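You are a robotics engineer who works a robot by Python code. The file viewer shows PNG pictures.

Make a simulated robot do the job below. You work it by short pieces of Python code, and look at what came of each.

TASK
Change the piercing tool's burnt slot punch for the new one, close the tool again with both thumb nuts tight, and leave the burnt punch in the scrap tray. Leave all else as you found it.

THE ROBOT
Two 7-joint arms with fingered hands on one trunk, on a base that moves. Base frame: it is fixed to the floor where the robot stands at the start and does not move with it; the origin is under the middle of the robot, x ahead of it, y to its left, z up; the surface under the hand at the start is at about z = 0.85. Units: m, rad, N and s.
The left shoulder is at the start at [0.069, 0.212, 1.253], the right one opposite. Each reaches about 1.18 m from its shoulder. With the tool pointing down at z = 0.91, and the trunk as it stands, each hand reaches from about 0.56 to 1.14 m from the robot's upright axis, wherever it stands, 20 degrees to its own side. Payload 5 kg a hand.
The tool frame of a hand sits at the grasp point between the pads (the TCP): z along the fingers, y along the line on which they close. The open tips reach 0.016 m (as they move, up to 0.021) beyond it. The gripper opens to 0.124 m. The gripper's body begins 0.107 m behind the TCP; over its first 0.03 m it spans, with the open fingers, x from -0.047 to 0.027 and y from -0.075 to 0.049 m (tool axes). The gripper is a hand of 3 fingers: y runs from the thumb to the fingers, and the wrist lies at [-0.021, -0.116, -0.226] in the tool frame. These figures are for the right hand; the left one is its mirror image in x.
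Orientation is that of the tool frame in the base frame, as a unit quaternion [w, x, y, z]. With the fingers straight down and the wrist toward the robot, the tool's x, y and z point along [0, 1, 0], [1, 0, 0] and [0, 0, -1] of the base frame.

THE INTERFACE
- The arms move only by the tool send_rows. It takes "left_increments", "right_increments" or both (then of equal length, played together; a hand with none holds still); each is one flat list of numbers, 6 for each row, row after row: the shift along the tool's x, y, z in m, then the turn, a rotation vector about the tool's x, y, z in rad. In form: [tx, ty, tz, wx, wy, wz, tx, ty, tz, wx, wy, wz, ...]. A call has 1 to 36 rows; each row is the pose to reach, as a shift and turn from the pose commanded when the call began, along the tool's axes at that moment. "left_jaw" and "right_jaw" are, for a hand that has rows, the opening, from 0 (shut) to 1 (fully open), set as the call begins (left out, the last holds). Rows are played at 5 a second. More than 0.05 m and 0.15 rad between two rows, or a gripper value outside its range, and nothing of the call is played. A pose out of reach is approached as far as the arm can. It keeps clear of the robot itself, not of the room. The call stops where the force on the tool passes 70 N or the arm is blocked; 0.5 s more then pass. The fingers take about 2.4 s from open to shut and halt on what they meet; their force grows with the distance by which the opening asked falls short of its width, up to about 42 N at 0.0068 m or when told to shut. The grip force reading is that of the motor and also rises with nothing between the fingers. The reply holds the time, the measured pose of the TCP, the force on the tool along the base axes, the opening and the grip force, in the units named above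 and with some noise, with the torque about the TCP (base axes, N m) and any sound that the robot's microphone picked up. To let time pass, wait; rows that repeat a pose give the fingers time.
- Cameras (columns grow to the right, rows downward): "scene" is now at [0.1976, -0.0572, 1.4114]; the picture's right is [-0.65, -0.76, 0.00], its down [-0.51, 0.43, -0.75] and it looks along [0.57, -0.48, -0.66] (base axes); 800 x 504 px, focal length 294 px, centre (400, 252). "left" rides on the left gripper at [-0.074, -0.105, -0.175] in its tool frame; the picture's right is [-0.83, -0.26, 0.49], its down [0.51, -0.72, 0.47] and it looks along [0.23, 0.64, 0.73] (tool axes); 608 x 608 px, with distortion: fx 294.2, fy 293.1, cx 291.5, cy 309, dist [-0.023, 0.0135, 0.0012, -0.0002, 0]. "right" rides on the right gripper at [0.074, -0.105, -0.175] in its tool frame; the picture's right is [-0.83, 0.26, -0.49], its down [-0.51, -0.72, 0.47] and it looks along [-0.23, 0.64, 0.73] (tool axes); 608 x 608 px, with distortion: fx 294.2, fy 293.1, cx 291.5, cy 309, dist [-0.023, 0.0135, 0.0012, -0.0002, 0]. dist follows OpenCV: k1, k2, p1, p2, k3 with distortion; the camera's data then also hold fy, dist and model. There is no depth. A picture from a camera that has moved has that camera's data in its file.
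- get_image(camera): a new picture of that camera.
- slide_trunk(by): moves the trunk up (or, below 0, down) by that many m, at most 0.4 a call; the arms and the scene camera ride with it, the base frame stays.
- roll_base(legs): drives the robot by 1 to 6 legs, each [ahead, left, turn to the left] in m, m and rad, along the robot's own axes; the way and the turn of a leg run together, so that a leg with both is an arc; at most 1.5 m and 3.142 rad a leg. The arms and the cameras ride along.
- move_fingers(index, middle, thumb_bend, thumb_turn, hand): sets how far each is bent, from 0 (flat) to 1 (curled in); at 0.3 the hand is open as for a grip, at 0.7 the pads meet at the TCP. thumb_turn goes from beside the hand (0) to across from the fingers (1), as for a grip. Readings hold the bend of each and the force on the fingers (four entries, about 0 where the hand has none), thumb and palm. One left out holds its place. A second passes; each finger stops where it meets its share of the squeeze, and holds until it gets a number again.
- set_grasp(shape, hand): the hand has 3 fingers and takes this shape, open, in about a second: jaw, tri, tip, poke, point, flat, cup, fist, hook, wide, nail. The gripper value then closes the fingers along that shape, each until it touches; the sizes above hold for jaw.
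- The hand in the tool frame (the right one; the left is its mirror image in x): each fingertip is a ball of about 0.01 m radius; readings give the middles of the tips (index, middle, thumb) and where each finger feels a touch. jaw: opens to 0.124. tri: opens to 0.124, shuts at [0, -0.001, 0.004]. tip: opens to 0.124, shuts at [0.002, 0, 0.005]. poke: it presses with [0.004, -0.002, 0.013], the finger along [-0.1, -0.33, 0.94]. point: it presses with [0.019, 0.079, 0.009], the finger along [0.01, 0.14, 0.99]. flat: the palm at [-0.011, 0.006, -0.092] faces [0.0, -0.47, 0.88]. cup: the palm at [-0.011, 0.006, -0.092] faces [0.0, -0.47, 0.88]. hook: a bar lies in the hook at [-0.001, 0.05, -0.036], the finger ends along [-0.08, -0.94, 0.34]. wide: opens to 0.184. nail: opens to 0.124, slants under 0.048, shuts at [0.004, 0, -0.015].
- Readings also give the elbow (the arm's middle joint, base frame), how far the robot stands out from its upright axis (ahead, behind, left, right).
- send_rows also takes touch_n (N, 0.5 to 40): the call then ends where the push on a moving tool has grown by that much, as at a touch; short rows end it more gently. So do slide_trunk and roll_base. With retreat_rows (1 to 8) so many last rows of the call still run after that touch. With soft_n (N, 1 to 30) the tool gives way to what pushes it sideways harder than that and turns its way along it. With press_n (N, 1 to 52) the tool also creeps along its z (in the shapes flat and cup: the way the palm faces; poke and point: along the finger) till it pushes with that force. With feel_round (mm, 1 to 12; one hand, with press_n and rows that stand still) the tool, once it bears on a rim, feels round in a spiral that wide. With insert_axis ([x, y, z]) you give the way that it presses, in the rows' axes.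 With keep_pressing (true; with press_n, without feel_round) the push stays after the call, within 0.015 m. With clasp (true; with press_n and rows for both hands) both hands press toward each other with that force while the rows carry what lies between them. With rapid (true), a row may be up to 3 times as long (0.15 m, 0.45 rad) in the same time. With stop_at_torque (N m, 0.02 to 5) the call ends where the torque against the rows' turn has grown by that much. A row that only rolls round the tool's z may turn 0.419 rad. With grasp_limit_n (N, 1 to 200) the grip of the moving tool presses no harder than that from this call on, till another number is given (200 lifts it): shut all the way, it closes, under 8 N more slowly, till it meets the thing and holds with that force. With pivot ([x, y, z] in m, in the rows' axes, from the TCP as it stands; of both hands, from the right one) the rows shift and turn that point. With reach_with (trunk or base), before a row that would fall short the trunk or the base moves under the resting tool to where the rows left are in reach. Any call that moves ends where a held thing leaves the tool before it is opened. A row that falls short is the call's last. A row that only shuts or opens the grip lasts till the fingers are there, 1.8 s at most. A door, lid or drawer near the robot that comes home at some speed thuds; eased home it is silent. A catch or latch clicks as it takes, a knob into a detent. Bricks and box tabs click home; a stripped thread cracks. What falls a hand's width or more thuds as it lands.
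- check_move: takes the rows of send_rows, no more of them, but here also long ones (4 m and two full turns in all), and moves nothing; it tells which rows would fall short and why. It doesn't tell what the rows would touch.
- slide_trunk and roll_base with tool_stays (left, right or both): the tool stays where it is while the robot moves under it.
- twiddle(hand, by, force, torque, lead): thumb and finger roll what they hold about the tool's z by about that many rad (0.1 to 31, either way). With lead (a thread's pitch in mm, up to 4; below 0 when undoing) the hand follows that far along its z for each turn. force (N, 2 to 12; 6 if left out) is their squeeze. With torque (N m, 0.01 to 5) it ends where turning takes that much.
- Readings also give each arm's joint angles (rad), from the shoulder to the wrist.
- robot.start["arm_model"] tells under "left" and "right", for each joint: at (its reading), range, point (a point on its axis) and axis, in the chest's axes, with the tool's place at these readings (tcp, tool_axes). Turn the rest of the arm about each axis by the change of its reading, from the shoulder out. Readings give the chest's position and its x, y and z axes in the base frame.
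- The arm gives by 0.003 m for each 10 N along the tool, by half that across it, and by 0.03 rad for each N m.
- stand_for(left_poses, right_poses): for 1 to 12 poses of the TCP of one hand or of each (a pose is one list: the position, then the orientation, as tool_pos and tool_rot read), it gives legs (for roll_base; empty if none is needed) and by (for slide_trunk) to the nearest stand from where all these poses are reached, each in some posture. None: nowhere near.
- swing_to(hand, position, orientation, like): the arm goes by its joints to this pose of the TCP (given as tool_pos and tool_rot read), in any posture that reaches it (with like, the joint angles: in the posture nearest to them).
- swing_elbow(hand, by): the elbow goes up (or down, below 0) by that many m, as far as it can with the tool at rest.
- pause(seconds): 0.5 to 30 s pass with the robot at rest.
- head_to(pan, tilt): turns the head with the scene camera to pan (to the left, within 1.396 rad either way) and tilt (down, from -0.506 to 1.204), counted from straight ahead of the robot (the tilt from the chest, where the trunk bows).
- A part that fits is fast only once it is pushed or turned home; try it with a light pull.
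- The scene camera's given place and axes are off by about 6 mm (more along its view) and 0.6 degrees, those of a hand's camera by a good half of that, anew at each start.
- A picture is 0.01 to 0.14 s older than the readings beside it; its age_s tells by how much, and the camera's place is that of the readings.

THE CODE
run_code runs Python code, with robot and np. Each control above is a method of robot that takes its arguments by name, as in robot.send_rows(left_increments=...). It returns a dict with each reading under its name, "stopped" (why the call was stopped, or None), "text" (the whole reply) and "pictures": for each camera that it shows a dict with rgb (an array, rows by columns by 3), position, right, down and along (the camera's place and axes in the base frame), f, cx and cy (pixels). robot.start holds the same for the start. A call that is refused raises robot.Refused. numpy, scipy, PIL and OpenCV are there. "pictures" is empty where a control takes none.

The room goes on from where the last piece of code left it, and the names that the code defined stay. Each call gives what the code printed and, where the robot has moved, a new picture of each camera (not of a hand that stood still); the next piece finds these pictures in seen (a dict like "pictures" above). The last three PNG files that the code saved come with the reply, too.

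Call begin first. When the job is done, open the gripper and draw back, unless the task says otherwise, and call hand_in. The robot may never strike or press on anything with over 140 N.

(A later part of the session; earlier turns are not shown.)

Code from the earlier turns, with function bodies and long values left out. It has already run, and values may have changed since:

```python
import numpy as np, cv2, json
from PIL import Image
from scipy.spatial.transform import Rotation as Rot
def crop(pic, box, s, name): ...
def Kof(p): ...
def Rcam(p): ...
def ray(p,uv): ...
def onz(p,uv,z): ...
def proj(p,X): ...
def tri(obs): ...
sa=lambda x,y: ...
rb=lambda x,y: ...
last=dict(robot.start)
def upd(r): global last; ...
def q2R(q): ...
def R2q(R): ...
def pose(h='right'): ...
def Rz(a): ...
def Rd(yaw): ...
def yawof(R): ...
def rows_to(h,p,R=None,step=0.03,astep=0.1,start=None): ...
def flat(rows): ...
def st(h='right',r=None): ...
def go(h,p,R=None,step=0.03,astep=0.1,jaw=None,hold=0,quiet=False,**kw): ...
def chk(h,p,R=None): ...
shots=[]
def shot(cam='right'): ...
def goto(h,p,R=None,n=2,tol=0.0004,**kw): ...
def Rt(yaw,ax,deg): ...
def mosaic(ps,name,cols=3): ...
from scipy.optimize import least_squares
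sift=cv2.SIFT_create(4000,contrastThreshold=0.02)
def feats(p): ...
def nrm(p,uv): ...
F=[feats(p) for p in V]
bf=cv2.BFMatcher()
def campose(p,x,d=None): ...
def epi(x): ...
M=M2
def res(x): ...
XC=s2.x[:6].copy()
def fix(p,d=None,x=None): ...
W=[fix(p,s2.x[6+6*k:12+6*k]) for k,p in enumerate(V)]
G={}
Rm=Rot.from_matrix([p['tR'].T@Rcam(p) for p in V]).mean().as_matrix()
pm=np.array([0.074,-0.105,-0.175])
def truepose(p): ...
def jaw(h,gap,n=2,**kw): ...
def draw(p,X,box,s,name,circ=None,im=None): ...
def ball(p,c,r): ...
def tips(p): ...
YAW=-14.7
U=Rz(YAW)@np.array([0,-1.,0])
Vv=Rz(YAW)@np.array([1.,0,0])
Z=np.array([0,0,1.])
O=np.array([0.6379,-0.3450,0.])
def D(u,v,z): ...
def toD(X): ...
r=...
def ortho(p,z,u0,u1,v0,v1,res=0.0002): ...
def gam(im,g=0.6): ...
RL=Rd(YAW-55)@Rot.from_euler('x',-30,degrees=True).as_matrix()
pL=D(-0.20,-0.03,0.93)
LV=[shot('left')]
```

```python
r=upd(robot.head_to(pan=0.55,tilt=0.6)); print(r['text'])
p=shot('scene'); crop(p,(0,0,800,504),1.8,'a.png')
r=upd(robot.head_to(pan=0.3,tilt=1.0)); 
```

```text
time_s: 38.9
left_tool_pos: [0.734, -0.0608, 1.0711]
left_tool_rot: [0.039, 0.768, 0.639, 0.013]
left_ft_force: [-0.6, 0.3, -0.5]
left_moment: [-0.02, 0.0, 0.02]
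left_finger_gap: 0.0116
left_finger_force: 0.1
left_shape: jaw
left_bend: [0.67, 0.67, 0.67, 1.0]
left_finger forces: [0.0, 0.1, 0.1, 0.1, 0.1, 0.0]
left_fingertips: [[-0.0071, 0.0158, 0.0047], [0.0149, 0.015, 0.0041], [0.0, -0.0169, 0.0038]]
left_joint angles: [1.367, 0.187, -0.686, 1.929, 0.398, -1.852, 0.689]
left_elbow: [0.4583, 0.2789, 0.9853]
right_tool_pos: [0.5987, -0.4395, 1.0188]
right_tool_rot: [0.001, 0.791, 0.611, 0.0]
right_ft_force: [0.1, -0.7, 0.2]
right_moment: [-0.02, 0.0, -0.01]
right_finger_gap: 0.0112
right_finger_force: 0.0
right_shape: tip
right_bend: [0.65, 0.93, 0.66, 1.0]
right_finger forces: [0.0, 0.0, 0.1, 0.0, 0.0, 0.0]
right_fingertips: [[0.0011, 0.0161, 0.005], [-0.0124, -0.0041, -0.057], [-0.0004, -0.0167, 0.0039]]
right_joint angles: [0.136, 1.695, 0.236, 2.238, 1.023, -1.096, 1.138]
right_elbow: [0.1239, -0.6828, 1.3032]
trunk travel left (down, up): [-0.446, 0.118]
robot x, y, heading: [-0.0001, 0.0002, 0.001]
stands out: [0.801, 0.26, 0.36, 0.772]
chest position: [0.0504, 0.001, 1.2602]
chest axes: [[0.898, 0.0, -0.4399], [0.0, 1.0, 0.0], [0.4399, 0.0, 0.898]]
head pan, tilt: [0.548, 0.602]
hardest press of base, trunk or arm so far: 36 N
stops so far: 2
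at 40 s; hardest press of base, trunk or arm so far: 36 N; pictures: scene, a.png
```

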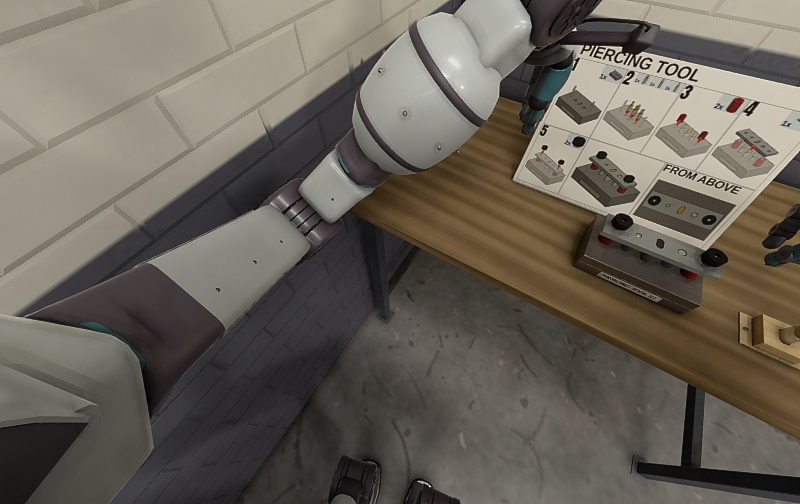

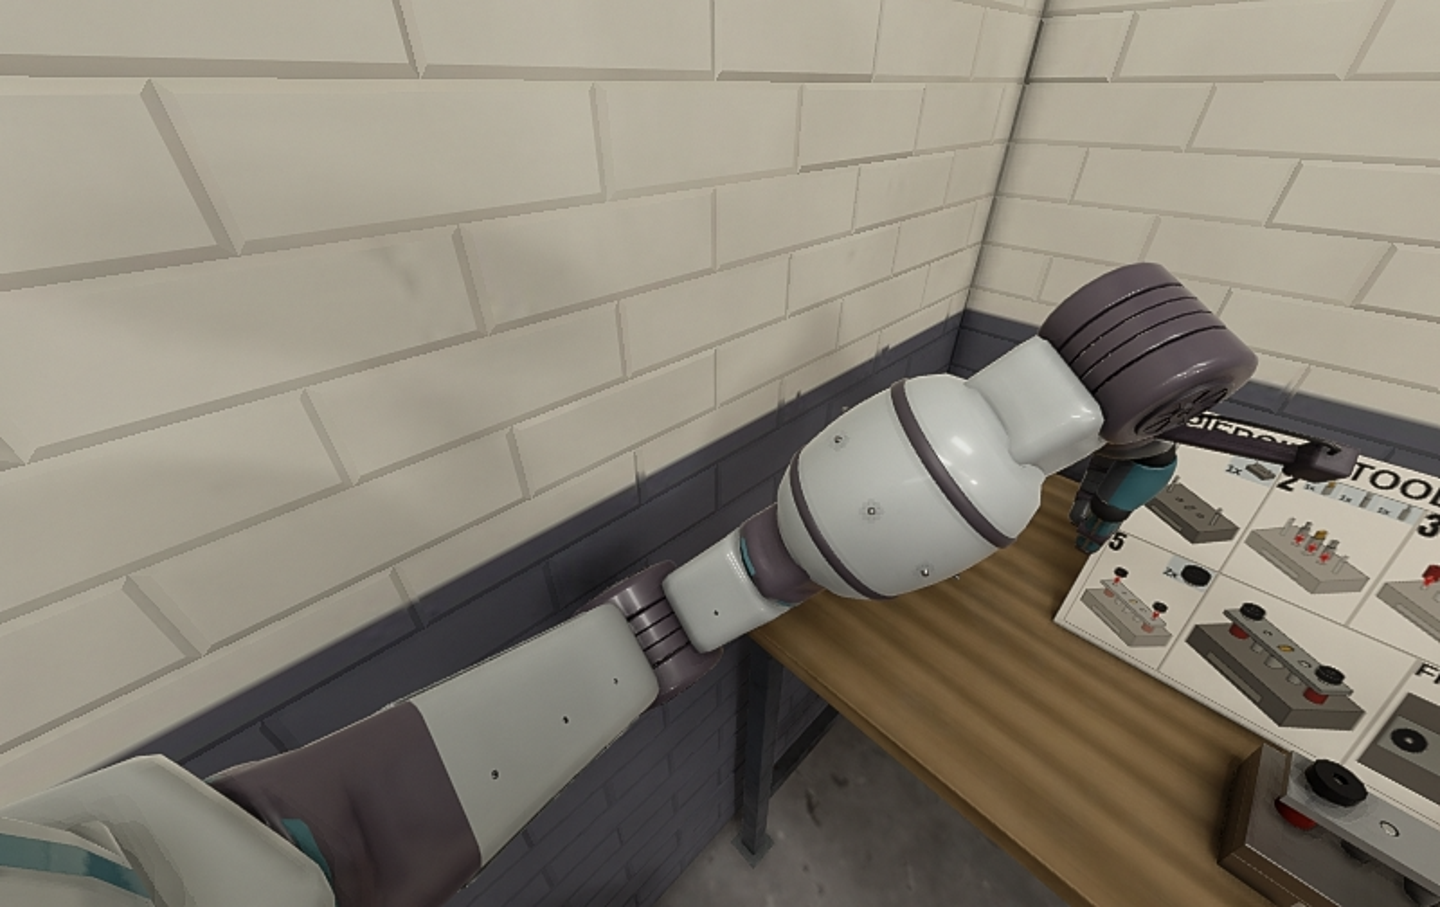

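```python
r=upd(robot.head_to(pan=-1.3,tilt=0.7)); p=shot('scene'); crop(p,(0,0,800,504),1.5,'a.png')
r=upd(robot.head_to(pan=-0.6,tilt=1.15)); p=shot('scene'); crop(p,(0,0,800,504),1.5,'b.png')
print(toD([0,0,0]),toD(last['left_elbow']),toD(last['right_elbow']))
```

```text
[-0.1718 -0.7046  0.    ] [-0.5579 -0.332   0.9853] [ 0.4572 -0.4115  1.3032]
at 44 s; hardest press of base, trunk or arm so far: 36 N; pictures: scene, a.png, b.png
```

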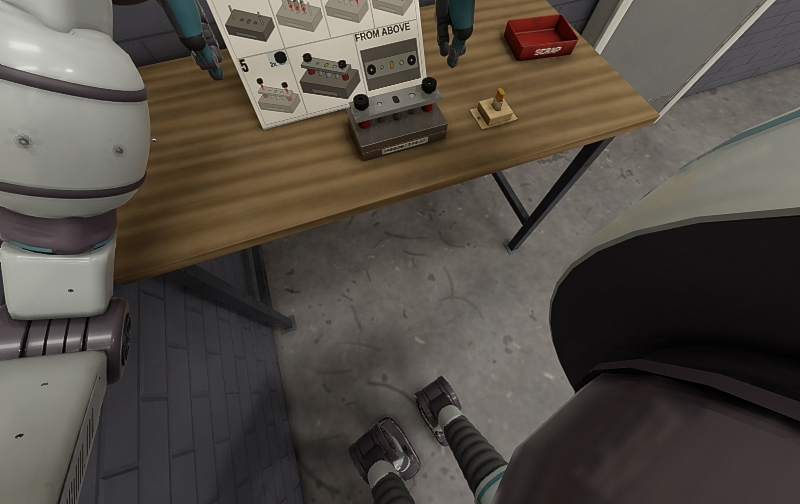

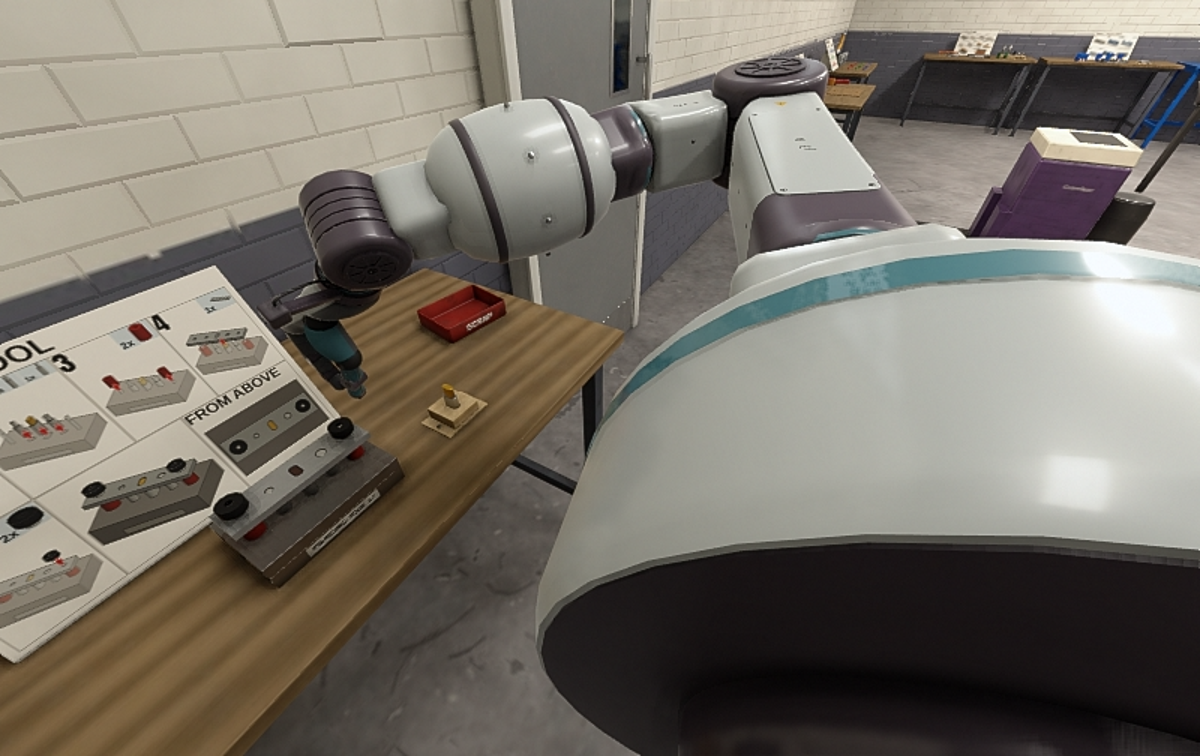

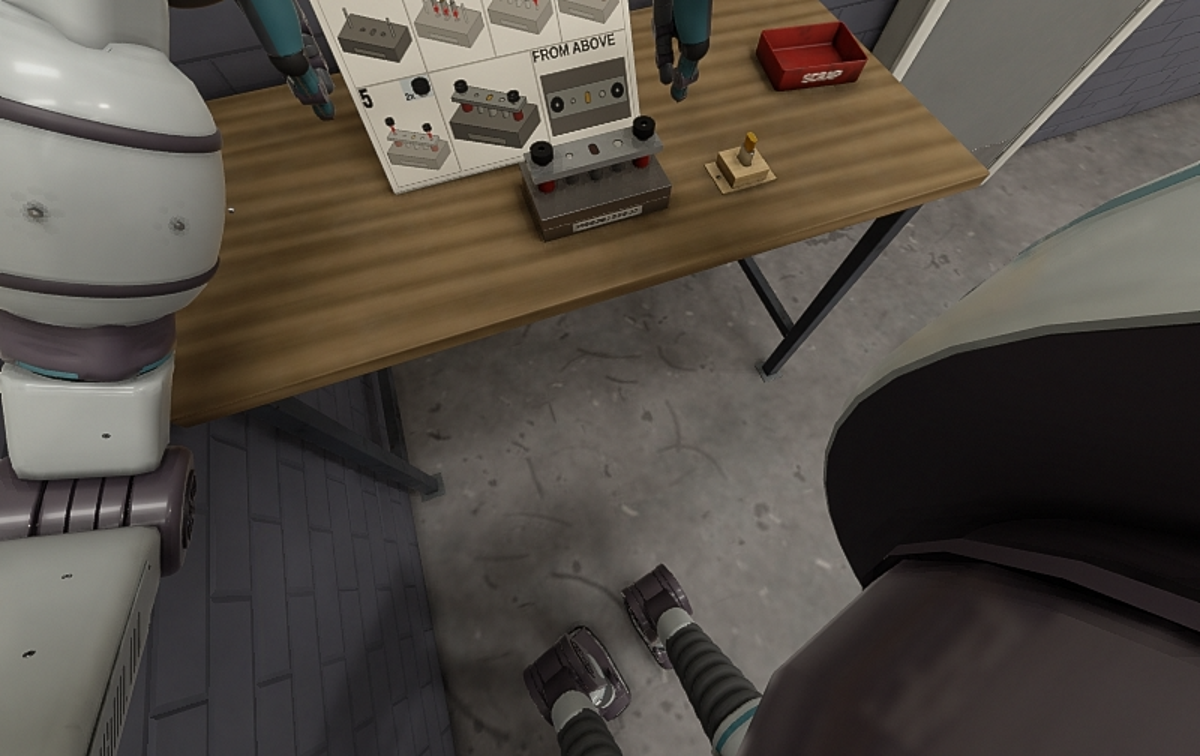

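```python
pa,pb=shots[-2],shots[-1]
print('wall',toD(onz(pb,(400/1.5,400/1.5),0)),toD(onz(pb,(452/1.5,750/1.5),0)))
print('leg',toD(onz(pb,(765/1.5,372/1.5),0)),'table corner',toD(onz(pb,(987/1.5,175/1.5),0.853)))
for z in (0.8,1.0,1.2): print('purple top',z,toD(onz(pa,(1045/1.5,143/1.5),z)))
d=0.12*U
r=upd(robot.roll_base(legs=[[float(d[0]),float(d[1]),0.]])); print(r['text'])
r=upd(robot.head_to(pan=-1.3,tilt=0.7)); pc=shot('scene'); crop(pc,(0,0,800,504),1.5,'a.png')
```

```text
wall [-0.6345  0.2108  0.    ] [-0.6634 -0.7687  0.    ]
leg [ 0.5663 -0.108   0.    ] table corner [ 0.6169 -0.1676  0.853 ]
purple top 0.8 [ 3.6361 -1.3474  0.8   ]
purple top 1.0 [ 2.4075 -1.0817  1.    ]
purple top 1.2 [ 1.1789 -0.816   1.2   ]
time_s: 45.9
left_tool_pos: [0.7029, -0.1774, 1.0696]
left_tool_rot: [0.039, 0.768, 0.639, 0.013]
left_ft_force: [-0.2, -0.5, 0.2]
left_moment: [-0.01, -0.04, -0.02]
left_finger_gap: 0.0116
left_finger_force: 0.2
left_shape: jaw
left_bend: [0.67, 0.67, 0.67, 1.0]
left_finger forces: [0.0, 0.0, 0.0, 0.0, 0.0, 0.1]
left_fingertips: [[-0.0071, 0.0158, 0.0047], [0.0149, 0.015, 0.0041], [0.0, -0.0169, 0.0038]]
left_joint angles: [1.367, 0.187, -0.686, 1.929, 0.398, -1.852, 0.689]
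left_elbow: [0.4326, 0.1634, 0.9835]
right_tool_pos: [0.5691, -0.5572, 1.0188]
right_tool_rot: [0.001, 0.791, 0.611, 0.0]
right_ft_force: [-0.6, -0.6, 0.1]
right_moment: [-0.02, -0.03, -0.01]
right_finger_gap: 0.0112
right_finger_force: 0.0
right_shape: tip
right_bend: [0.65, 0.93, 0.66, 1.0]
right_finger forces: [0.0, 0.0, 0.0, 0.1, 0.0, 0.0]
right_fingertips: [[0.0011, 0.0161, 0.005], [-0.0124, -0.0041, -0.057], [-0.0004, -0.0167, 0.0039]]
right_joint angles: [0.136, 1.695, 0.236, 2.238, 1.023, -1.096, 1.138]
right_elbow: [0.0914, -0.8011, 1.3063]
trunk travel left (down, up): [-0.446, 0.118]
robot x, y, heading: [-0.0297, -0.1172, 0.002]
stands out: [0.801, 0.26, 0.36, 0.773]
chest position: [0.02, -0.1181, 1.2612]
chest axes: [[0.8981, 0.0009, -0.4398], [-0.0008, 1.0, 0.0005], [0.4398, -0.0001, 0.8981]]
head pan, tilt: [-0.599, 1.15]
hardest press of base, trunk or arm so far: 36 N
stops so far: 2
at 47 s; hardest press of base, trunk or arm so far: 36 N; pictures: scene, right, left, a.png
```

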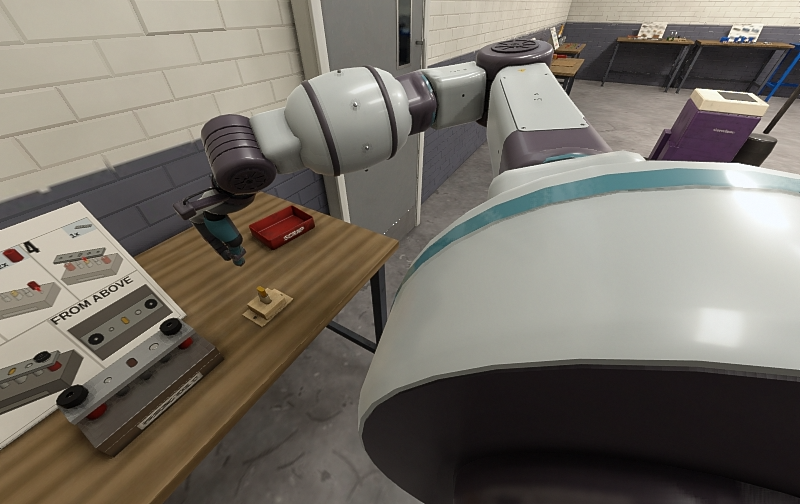

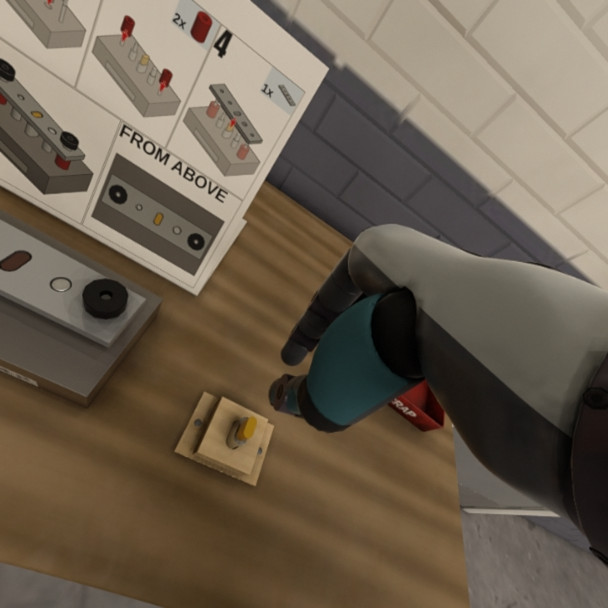

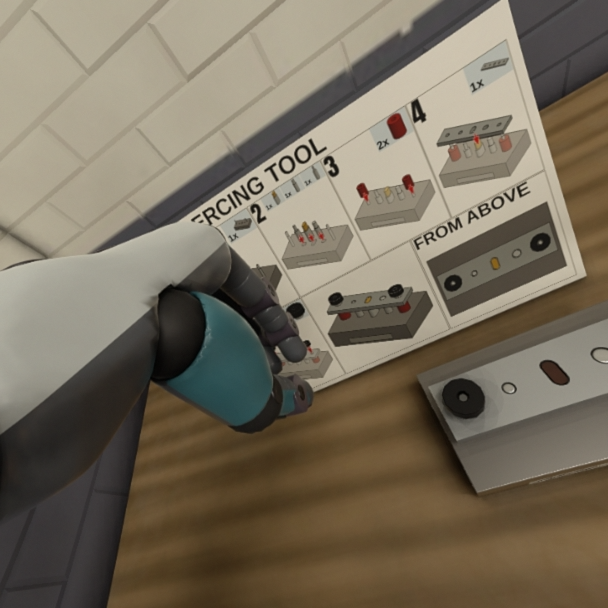

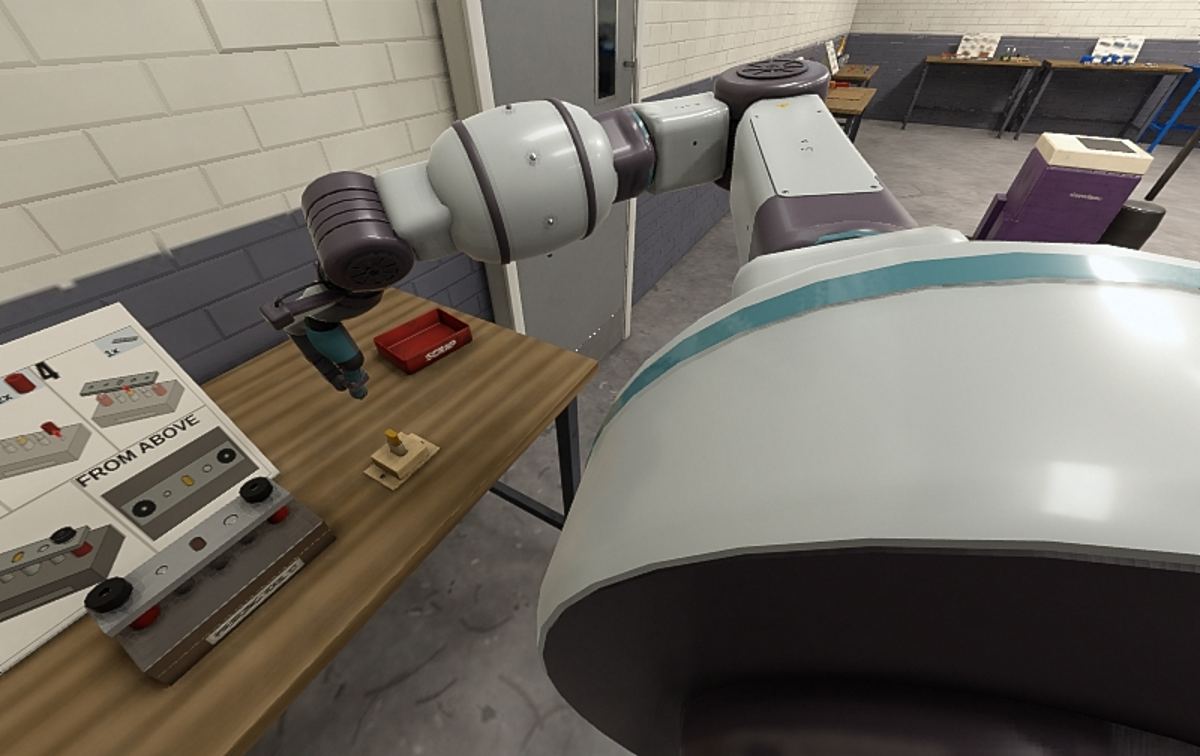

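```python
r=upd(robot.head_to(pan=-0.1,tilt=0.65))
d=0.18*U
r=upd(robot.roll_base(legs=[[float(d[0]),float(d[1]),0.]])); print(r['stopped'],r['robot x, y, heading'])
def elb(): print('elbows (u,v,z): L',toD(last['left_elbow']),'R',toD(last['right_elbow']),'qL',last['left_joint angles'],'qR',last['right_joint angles'])
elb(); st('left'); st('right')
upd(robot.pause(seconds=0.5)); LV=[shot('left')]
```

```text
None [-0.0815, -0.2968, -0.005]
elbows (u,v,z): L [-0.2543 -0.3316  0.9839] R [ 0.7627 -0.4141  1.3059] qL [1.367, 0.187, -0.686, 1.929, 0.398, -1.852, 0.689] qR [0.136, 1.695, 0.236, 2.238, 1.025, -1.096, 1.138]
left t 51.9 p [ 0.6561 -0.3572  1.0705] yaw -10.6 z [ 0.0698 -0.0434 -0.9966] F [-0.3, -0.7, 0.8] M [-0.02, -0.01, 0.02] gap 0.0116 gf 0.1 stop None
right t 51.9 p [ 0.5198 -0.7371  1.0191] yaw -14.8 z [ 0.0044  0.0009 -1.    ] F [0.7, 1.1, -0.4] M [-0.02, 0.01, -0.02] gap 0.0112 gf 0.1 stop None
at 52 s; hardest press of base, trunk or arm so far: 36 N; pictures: scene, right, left
```

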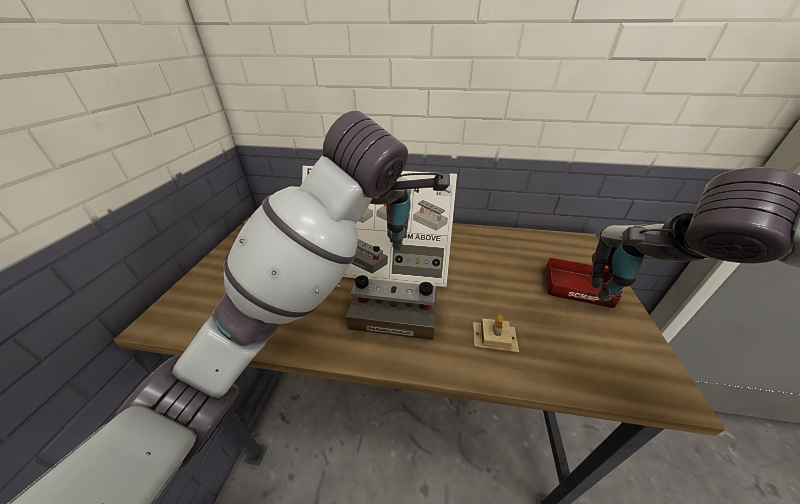

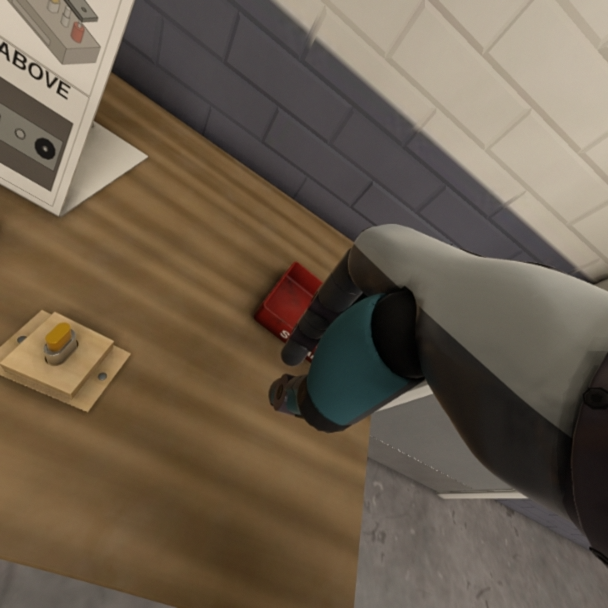

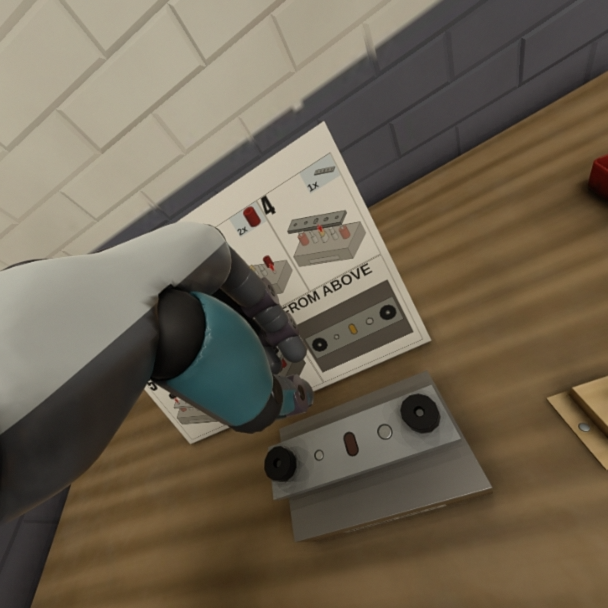

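```python
def safe_left():
    e=toD(last['left_elbow'])
    return e[0]>-0.49 and (e[2]>0.98 or e[1]<-0.29)
def goL(p,R,seg=0.04,aseg=0.15,**kw):
    p0,Ra=pose('left'); w=Rot.from_matrix(Ra.T@R).as_rotvec()
    n=int(max(1,np.ceil(np.linalg.norm(p-p0)/seg),np.ceil(np.linalg.norm(w)/aseg)))
    for i in range(n):
        f=(i+1)/n
        r=go('left',p0+(p-p0)*f,Ra@Rot.from_rotvec(w*f).as_matrix(),step=0.02,astep=0.075,quiet=True,**kw)
        if r['stopped'] or not safe_left():
            print('HALT'); st('left'); elb(); raise RuntimeError('left halted')
    st('left'); print('L elbow',toD(last['left_elbow']),last['left_joint angles'])
r=upd(robot.swing_elbow(hand='left',by=0.06)); print(r['stopped']); elb()
goL(D(-0.06,0.0,1.03),Rd(YAW)); upd(robot.pause(seconds=0.5)); LV.append(shot('left'))
```

```text
None
elbows (u,v,z): L [-0.3122 -0.3255  1.0391] R [ 0.7638 -0.4136  1.3047] qL [1.496, 0.316, -0.859, 1.929, 0.557, -1.763, 0.866] qR [0.134, 1.695, 0.234, 2.238, 1.023, -1.094, 1.14]
left t 56.2 p [ 0.6526 -0.2891  1.0307] yaw -14.7 z [ 0.  0. -1.] F [0.3, -0.3, -0.4] M [-0.01, -0.01, -0.01] gap 0.0116 gf 0.1 stop None
L elbow [-0.3588 -0.3697  1.0221] [1.426, 0.438, -0.813, 1.95, 0.658, -1.712, 0.737]
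at 57 s; hardest press of base, trunk or arm so far: 36 N; pictures: scene, left
```

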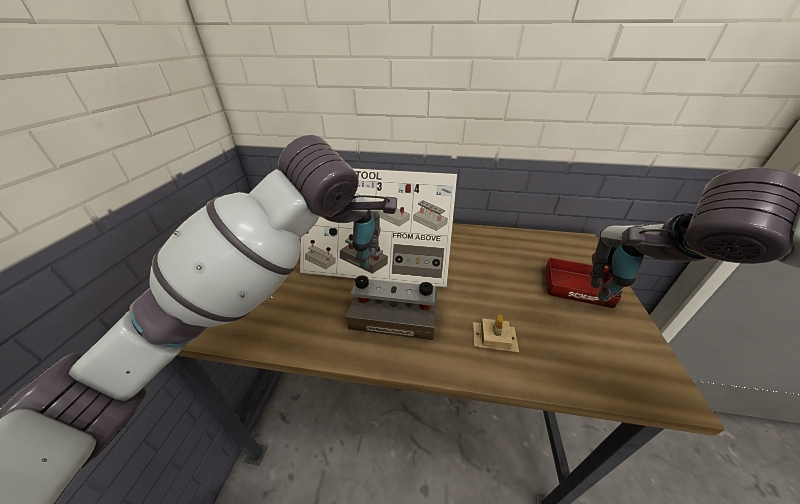

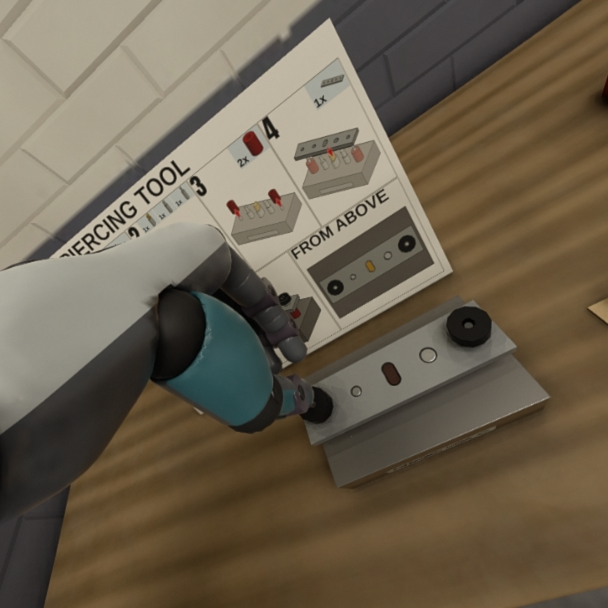

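```python
def lshot():
    upd(robot.pause(seconds=0.5)); return shot('left')
goL(D(-0.06,-0.01,1.02),Rd(YAW+25)); LV.append(lshot())
goL(D(-0.10,-0.01,1.01),Rt(YAW-10,'x',15)); LV.append(lshot())
goL(D(-0.13,0.0,1.0),Rd(YAW-45)); LV.append(lshot())
RL=Rt(YAW-45,'x',-30)
goL(D(-0.17,-0.04,0.97),Rt(YAW-45,'x',-15)); LV.append(lshot())
goL(D(-0.18,-0.04,0.90),RL); LV.append(lshot())
crop(LV[-1],(280,200,560,420),4.5,'a.png')
```

```text
left t 59.3 p [ 0.6438 -0.2855  1.0185] yaw 10.2 z [ 0.0015 -0.0013 -1.    ] F [0.0, -0.1, 0.1] M [-0.03, 0.0, 0.0] gap 0.0116 gf 0.0 stop None
L elbow [-0.3305 -0.353   1.0106] [1.417, 0.368, -0.859, 1.967, 0.44, -1.96, 1.098]
left t 64.0 p [ 0.6538 -0.2448  1.0105] yaw -24.7 z [-0.2398  0.1099 -0.9646] F [-0.5, -0.6, 0.4] M [0.01, -0.01, 0.0] gap 0.0116 gf 0.2 stop None
L elbow [-0.3616 -0.362   1.0364] [1.464, 0.445, -0.78, 1.778, 0.904, -1.799, 0.487]
left t 68.7 p [ 0.6706 -0.2187  0.9994] yaw -59.7 z [-0.001   0.0039 -1.    ] F [0.1, 0.2, 0.6] M [0.0, 0.02, 0.0] gap 0.0116 gf 0.1 stop None
L elbow [-0.4034 -0.4128  1.0174] [1.361, 0.553, -0.667, 1.763, 1.183, -1.48, -0.206]
left t 71.4 p [ 0.6422 -0.172   0.9686] yaw -59.7 z [ 0.1337 -0.2206 -0.9662] F [-0.4, -0.4, 0.4] M [0.0, 0.0, -0.01] gap 0.0116 gf 0.1 stop None
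L elbow [-0.4376 -0.5236  0.9704] [1.1, 0.705, -0.497, 1.899, 1.299, -1.192, -0.351]
left t 74.5 p [ 0.6477 -0.1601  0.8994] yaw -59.6 z [ 0.2584 -0.4358 -0.8621] F [-0.4, 0.0, -0.3] M [0.0, 0.01, 0.01] gap 0.0116 gf 0.0 stop None
L elbow [-0.4186 -0.5951  0.9165] [0.843, 0.684, -0.365, 1.838, 1.475, -0.909, -0.688]
at 75 s; hardest press of base, trunk or arm so far: 36 N; pictures: scene, left, a.png
```

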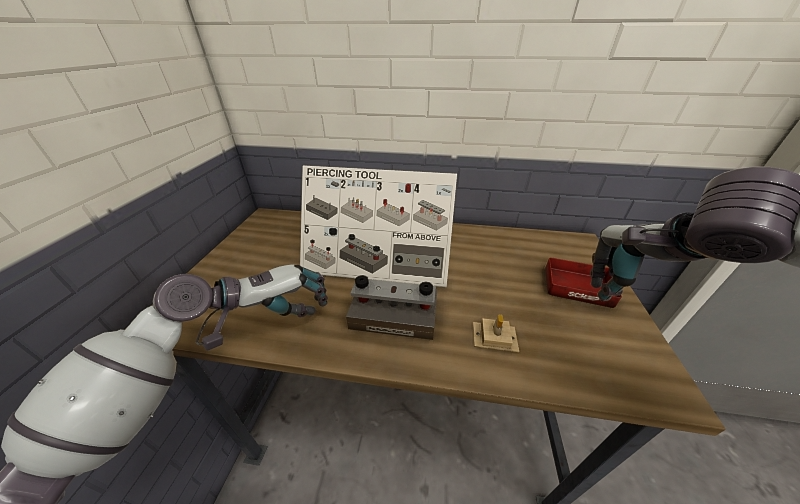

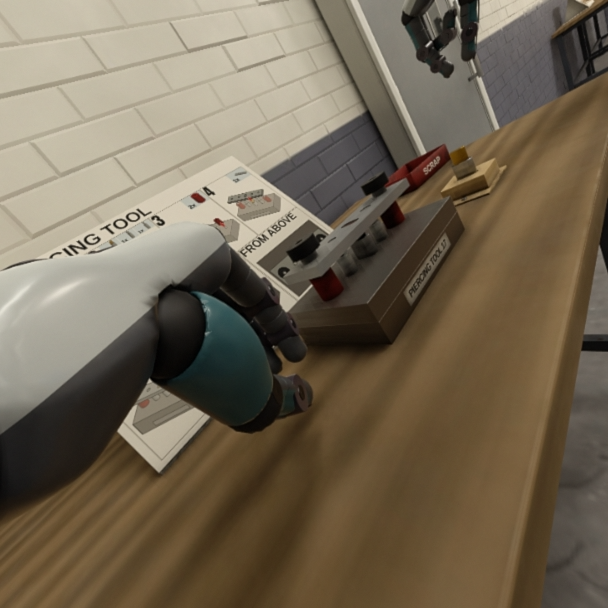

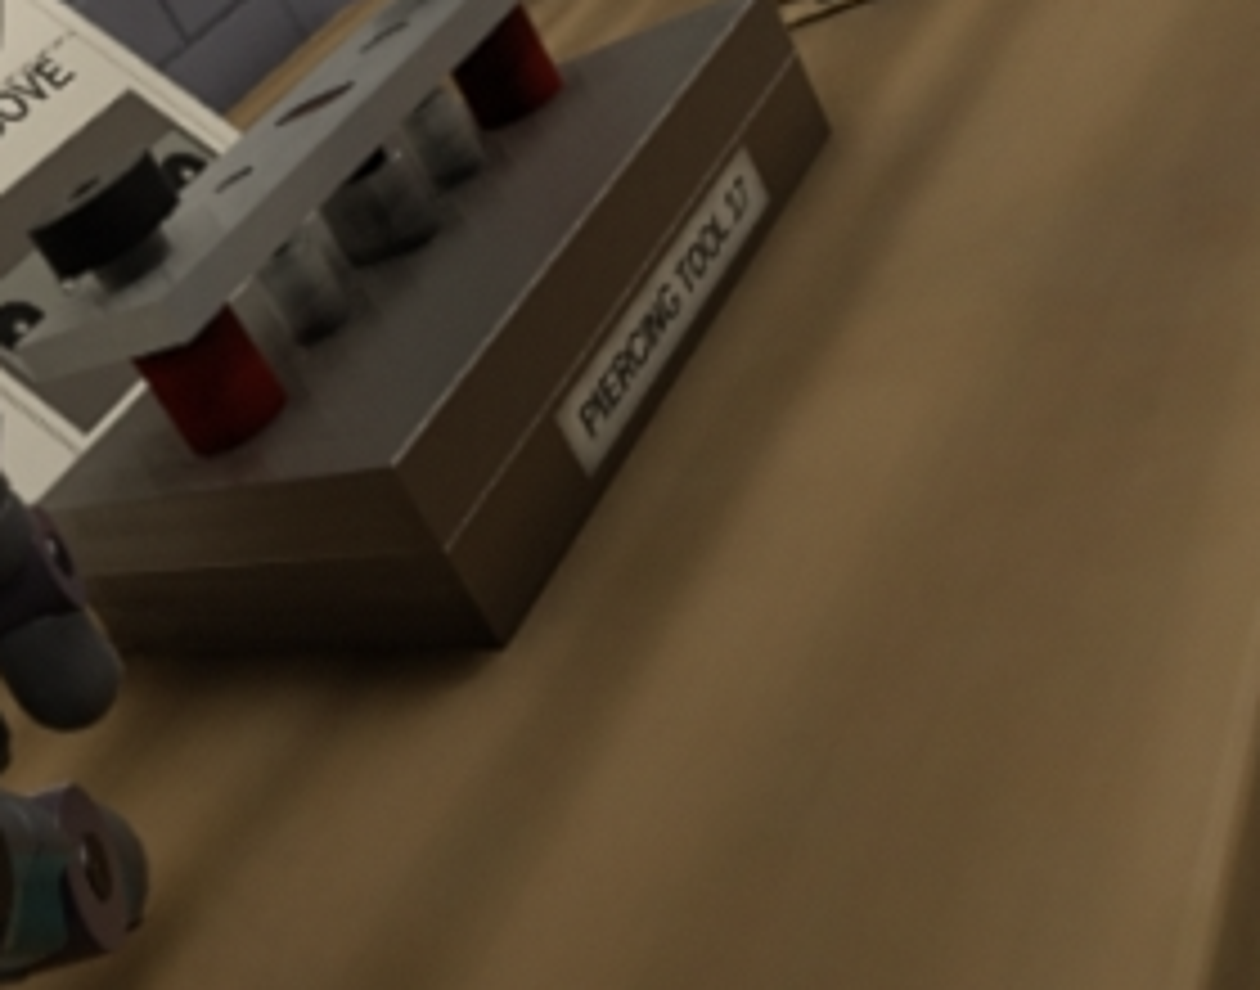

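```python
maskL=np.full((608,608),255,np.uint8)
cv2.fillPoly(maskL,[np.array([(0,260),(190,212),(235,232),(300,310),(318,400),(300,420),(240,440),(150,400),(100,470),(0,530)],np.int32)],0)
def feats2(p,mk):
    g=cv2.cvtColor(p['rgb'],cv2.COLOR_RGB2GRAY)
    g2=cv2.resize(g,None,fx=2,fy=2,interpolation=cv2.INTER_CUBIC)
    k,d=sift.detectAndCompute(g2,cv2.resize(mk,None,fx=2,fy=2,interpolation=cv2.INTER_NEAREST))
    return (np.array([x.pt for x in k])-0.25+0.5)/2-0.5,d
# map of 3D points from right views
par={}
def find(a):
    while par.setdefault(a,a)!=a: a=par[a]
    return a
for i,j,m in M:
    for a,b in m: par[find((i,a))]=find((j,b))
tr={}
for a in list(par): tr.setdefault(find(a),[]).append(a)
MAPX=[];MAPD=[];MAPI=[]
for t in tr.values():
    if len(t)<3 or len({i for i,_ in t})<len(t): continue
    X,e=tri([(W[i],F[i][0][a]) for i,a in t])
    if max(e)<0.0006 and abs(toD(X)[1])<0.3 and X[2]>0.84:
        for i,a in t: MAPD.append(F[i][1][a]); MAPI.append(len(MAPX))
        MAPX.append(X)
MAPX=np.array(MAPX);MAPD=np.array(MAPD);MAPI=np.array(MAPI); print(len(MAPX))
def match_map(p,mk,tol=12):
    uv,d=feats2(p,mk); out={}
    pr=proj(p,MAPX)
    for ms in bf.knnMatch(d,MAPD,k=1):
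        a=ms[0]; k=MAPI[a.trainIdx]
        if a.distance<220 and np.linalg.norm(pr[k]-uv[a.queryIdx])<tol:
            if k not in out or out[k][0]>a.distance: out[k]=(a.distance,uv[a.queryIdx])
    ks=list(out); return MAPX[ks],np.array([out[k][1] for k in ks])
LM=[match_map(p,maskL) for p in LV]; print([len(a) for a,b in LM])
def resL(x):
    out=[]
    for k,(p,(X,uv)) in enumerate(zip(LV,LM)):
        if len(X)==0: continue
        e=((proj(fix(p,x[6+6*k:12+6*k],x[:6]),X)-uv)/0.4).ravel()
        out.append(np.sign(e)*np.sqrt(np.log1p(e*e))*0.6)
    d=x[6:].reshape(-1,6)/np.array([.0004]*3+[.001]*3)
    return np.r_[np.concatenate(out),d.ravel(),x[:3]/0.004,x[3:6]/0.006]
def resL0(x): return np.concatenate([(proj(fix(p,None,x),X)-uv).ravel() for p,(X,uv) in zip(LV,LM) if len(X)])
s0=least_squares(resL0,np.zeros(6),loss='soft_l1',f_scale=0.5,x_scale=0.003); print(s0.x,np.median(abs(s0.fun)))
s3=least_squares(resL,np.r_[s0.x,np.zeros(6*len(LV))],x_scale=0.002,max_nfev=30)
print(s3.x[:6]); print(s3.x[6:].reshape(-1,6))
XL=s3.x[:6].copy()
def cal(p): return fix(p,None,XL if p['cam']=='left' else XC)
def virt(p,T,half=0.06,size=(1000,700),up=None):
    a=np.array(T)-p['position']; dist=np.linalg.norm(a); a/=dist
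    r=np.cross(a,Z if up is None else up); r/=np.linalg.norm(r); d=np.cross(a,r)
    f=size[0]/2/half*dist
    q={'position':p['position'],'right':r,'down':d,'along':a,'f':f,'cx':size[0]/2,'cy':size[1]/2}
    xx,yy=np.meshgrid((np.arange(size[0])-q['cx'])/f,(np.arange(size[1])-q['cy'])/f)
    c=(xx.reshape(-1,1)*r+yy.reshape(-1,1)*d+a)@Rcam(p); x=c[:,0]/c[:,2]; y=c[:,1]/c[:,2]; k=p.get('dist',np.zeros(5)); r2=x*x+y*y
    ff=1+k[0]*r2+k[1]*r2*r2
    xd=x*ff+2*k[2]*x*y+k[3]*(r2+2*x*x); yd=y*ff+k[2]*(r2+2*y*y)+2*k[3]*x*y
    mx=(p['f']*xd+p['cx']).reshape(xx.shape).astype(np.float32); my=(p.get('fy',p['f'])*yd+p['cy']).reshape(xx.shape).astype(np.float32)
    q['rgb']=gam(cv2.remap(p['rgb'],mx,my,cv2.INTER_CUBIC),0.65); return q
def circ(c,r,n=36):
    t=np.linspace(0,2*np.pi,n,endpoint=False)[:,None]; return np.array(c)+r*(np.cos(t)*U+np.sin(t)*Vv)
def rect(u0,u1,v0,v1,z): return np.array([D(u0,v0,z),D(u1,v0,z),D(u1,v1,z),D(u0,v1,z)])
def show(q,X=(),name='a.png'):
    h,w=q['rgb'].shape[:2]; return draw(q,X,(0,0,w,h),1,name)
q=virt(cal(LV[-1]),D(-0.02,0,0.925),0.09,(1300,900))
show(q,[rect(-.095,.095,-.026,.026,.938),rect(-.1,.1,-.06,.06,.896),rect(-.1,.1,-.06,.06,.853),circ(D(-.074,0,.959),.0153),circ(D(.074,0,.959),.0153)]); show(q,[],'b.png')
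```

```text
500
[146, 233, 227, 239, 133, 99, 72]
[0.0005 0.0031 0.0019 0.0109 0.     0.0024] 0.4751483996866881
[ 0.001   0.0004  0.0004  0.0036 -0.0003 -0.0002]
[[-0.0004  0.0003 -0.0002  0.0005  0.0009  0.0004]
 [-0.0002 -0.0001  0.0005 -0.0002 -0.0008 -0.0003]
 [-0.0005  0.0006 -0.0003  0.0001  0.0011  0.0016]
 [-0.0003  0.0001 -0.0003 -0.0001  0.001   0.0005]
 [ 0.0003 -0.0005  0.0004 -0.0009 -0.0015 -0.0002]
 [-0.0002 -0.0006 -0.0002 -0.0001  0.0007 -0.0013]
 [-0.0002 -0.0002  0.0003 -0.0005 -0.0008 -0.0007]]
at 75 s; hardest press of base, trunk or arm so far: 36 N; pictures: a.png, b.png
```

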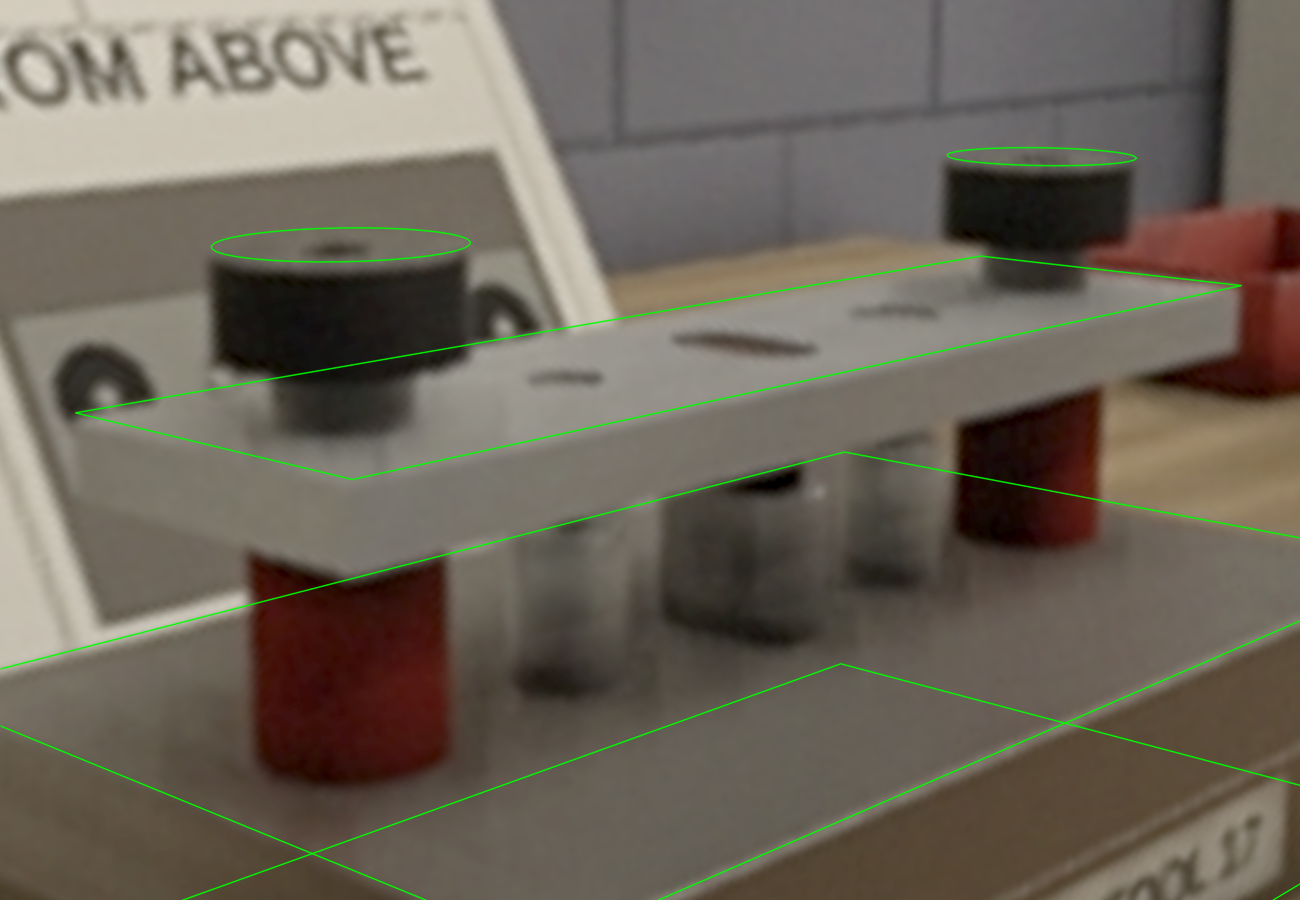

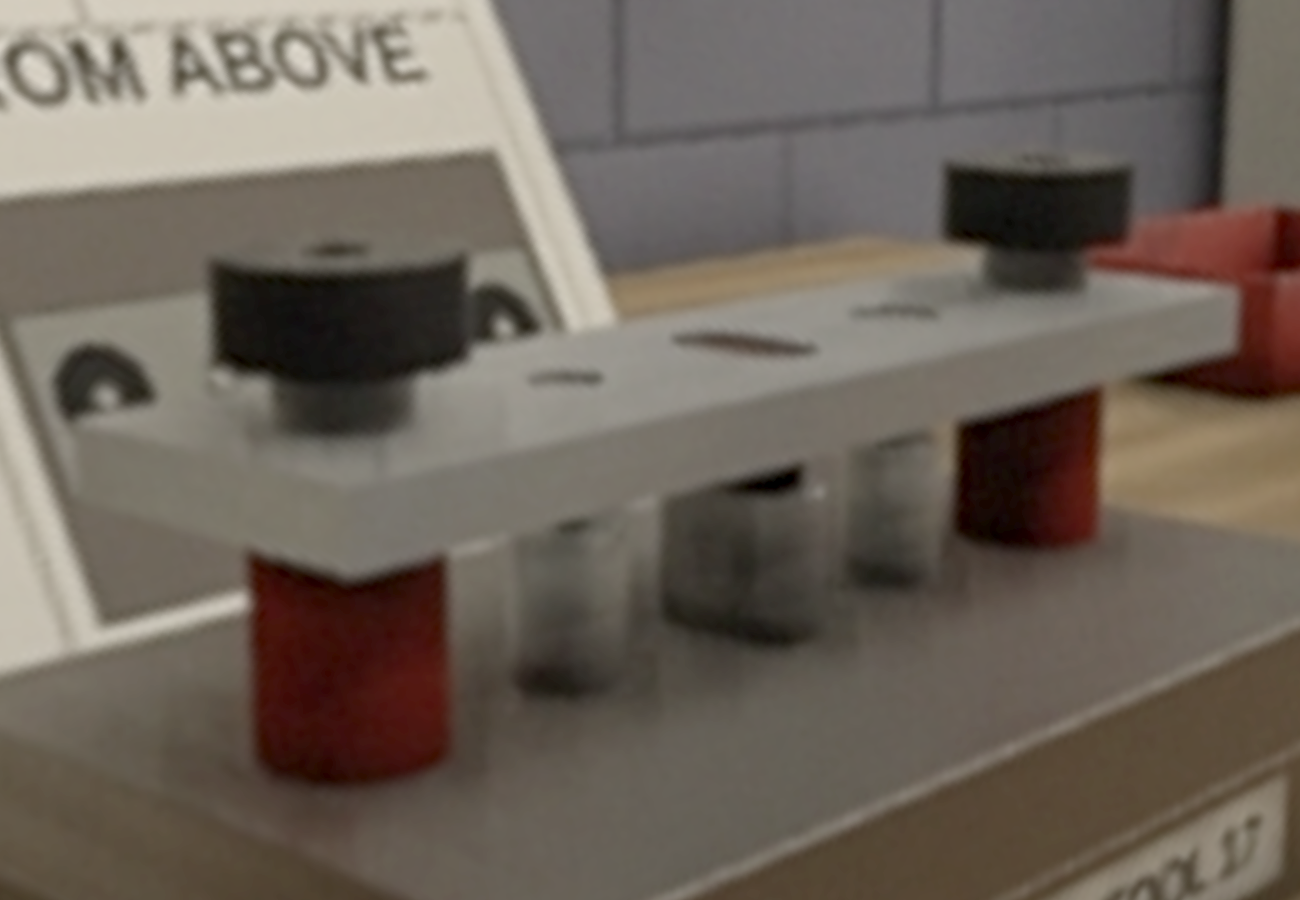

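```python
RmL=Rot.from_matrix([p['tR'].T@Rcam(p) for p in LV]).mean().as_matrix()
Mx=np.diag([-1.,1,1]); print(np.degrees(Rot.from_matrix((Mx@Rm@Mx).T@RmL).as_rotvec()))
def truep(p):
    if p['cam']=='right': R=Rcam(p)@Rm.T; return np.array(p['position'])-R@pm,R
    R=Rcam(p)@(Mx@Rm@Mx).T; return np.array(p['position'])-R@(Mx@pm),R
def tp(h='right'): return truep(shot(h))
def rel(h,d,w=None,n=None,step=0.02,astep=0.1,hold=1,jaw=None,**kw):
    # d, w in base axes
    R=pose(h)[1]; d=R.T@np.array(d,float); w=np.zeros(3) if w is None else R.T@np.array(w,float)
    if n is None: n=int(max(1,np.ceil(np.linalg.norm(d)/step),np.ceil(np.linalg.norm(w)/astep)))
    rows=[np.r_[d,w]*(i+1)/n for i in range(n)]+[np.r_[d,w]]*hold
    a={h+'_increments':flat(rows)}
    if jaw is not None: a[h+'_jaw']=float(jaw)
    return upd(robot.send_rows(**a,**kw))
def sd(h='right',t=None):
    p,R=tp(h) if t is None else t
    Fw=np.array(last[h+'_ft_force']);Mw=np.array(last[h+'_moment'])
    print(h,'t',last['time_s'],'uvz',toD(p),'yaw %.2f'%(yawof(R)-YAW),'tilt(u,v)deg',np.round(np.degrees([R[:,2]@U,R[:,2]@Vv]),2),'F',np.round([Fw@U,Fw@Vv,Fw[2]],1),'M',np.round([Mw@U,Mw@Vv,Mw[2]],2),'gap',last[h+'_finger_gap'],'gf',last[h+'_finger_force'],'stop',last['stopped'])
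    return p,R
def servo(h,p,R,n=4,tol=0.0003,atol=0.003,**kw):
    for i in range(n+1):
        t=tp(h); d=np.array(p)-t[0]; w=Rot.from_matrix(R@t[1].T).as_rotvec()
        if i==n or (np.linalg.norm(d)<tol and np.linalg.norm(w)<atol): break
        r=rel(h,d,w,hold=2,**kw)
        if r['stopped']: t=None; break
    return sd(h,t)
r=go('right',D(0.074,0,1.02),Rd(YAW),jaw=0.05/0.124,hold=1); elb()
servo('right',D(0.074,0,0.99),Rd(YAW)); print(last['right_fingertips'])
def tipsb(p,h='right',r=0.009):
    t,R=tp(h); return [ball(p,t+R@np.array(f),r) for f in last[h+'_fingertips']]
def side(T,half=0.06,X=(),name='a.png',size=(1000,750),tips=False,cam='left'):
    p=cal(shot(cam)); q=virt(p,T,half,size); show(q,list(X)+(tipsb(q) if tips else []),name); return q
side(D(0.074,0,0.965),0.07,tips=True)
p=cal(shot()); draw(p,[circ(D(.074,0,.959),.0153),circ(D(.074,0,.959),.0045)],(180,300,380,480),5,'b.png');
```

```text
[ 0.0082  0.032  -0.0069]
right t 78.0 p [ 0.6195 -0.4219  1.0196] yaw -14.8 z [ 0.0044  0.0009 -1.    ] F [-0.2, 0.7, 0.6] M [0.0, -0.02, 0.04] gap 0.0465 gf 0.0 stop None
elbows (u,v,z): L [-0.4193 -0.5949  0.9141] R [ 0.5087 -0.1712  1.4079] qL [0.843, 0.684, -0.367, 1.84, 1.473, -0.908, -0.686] qR [-0.651, 2.443, 0.997, 2.103, 1.063, -1.23, 1.778]
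right t 81.1 uvz [0.0743 0.0007 0.9904] yaw -0.17 tilt(u,v)deg [0.05 0.12] F [-0.  -0.3 -0.4] M [-0.02 -0.01  0.  ] gap 0.0465 gf 0.0 stop None
[[0.0018, 0.0344, 0.005], [-0.0124, -0.0041, -0.057], [0.0006, -0.0359, 0.0042]]
at 81 s; hardest press of base, trunk or arm so far: 36 N; pictures: scene, right, a.png, b.png
```

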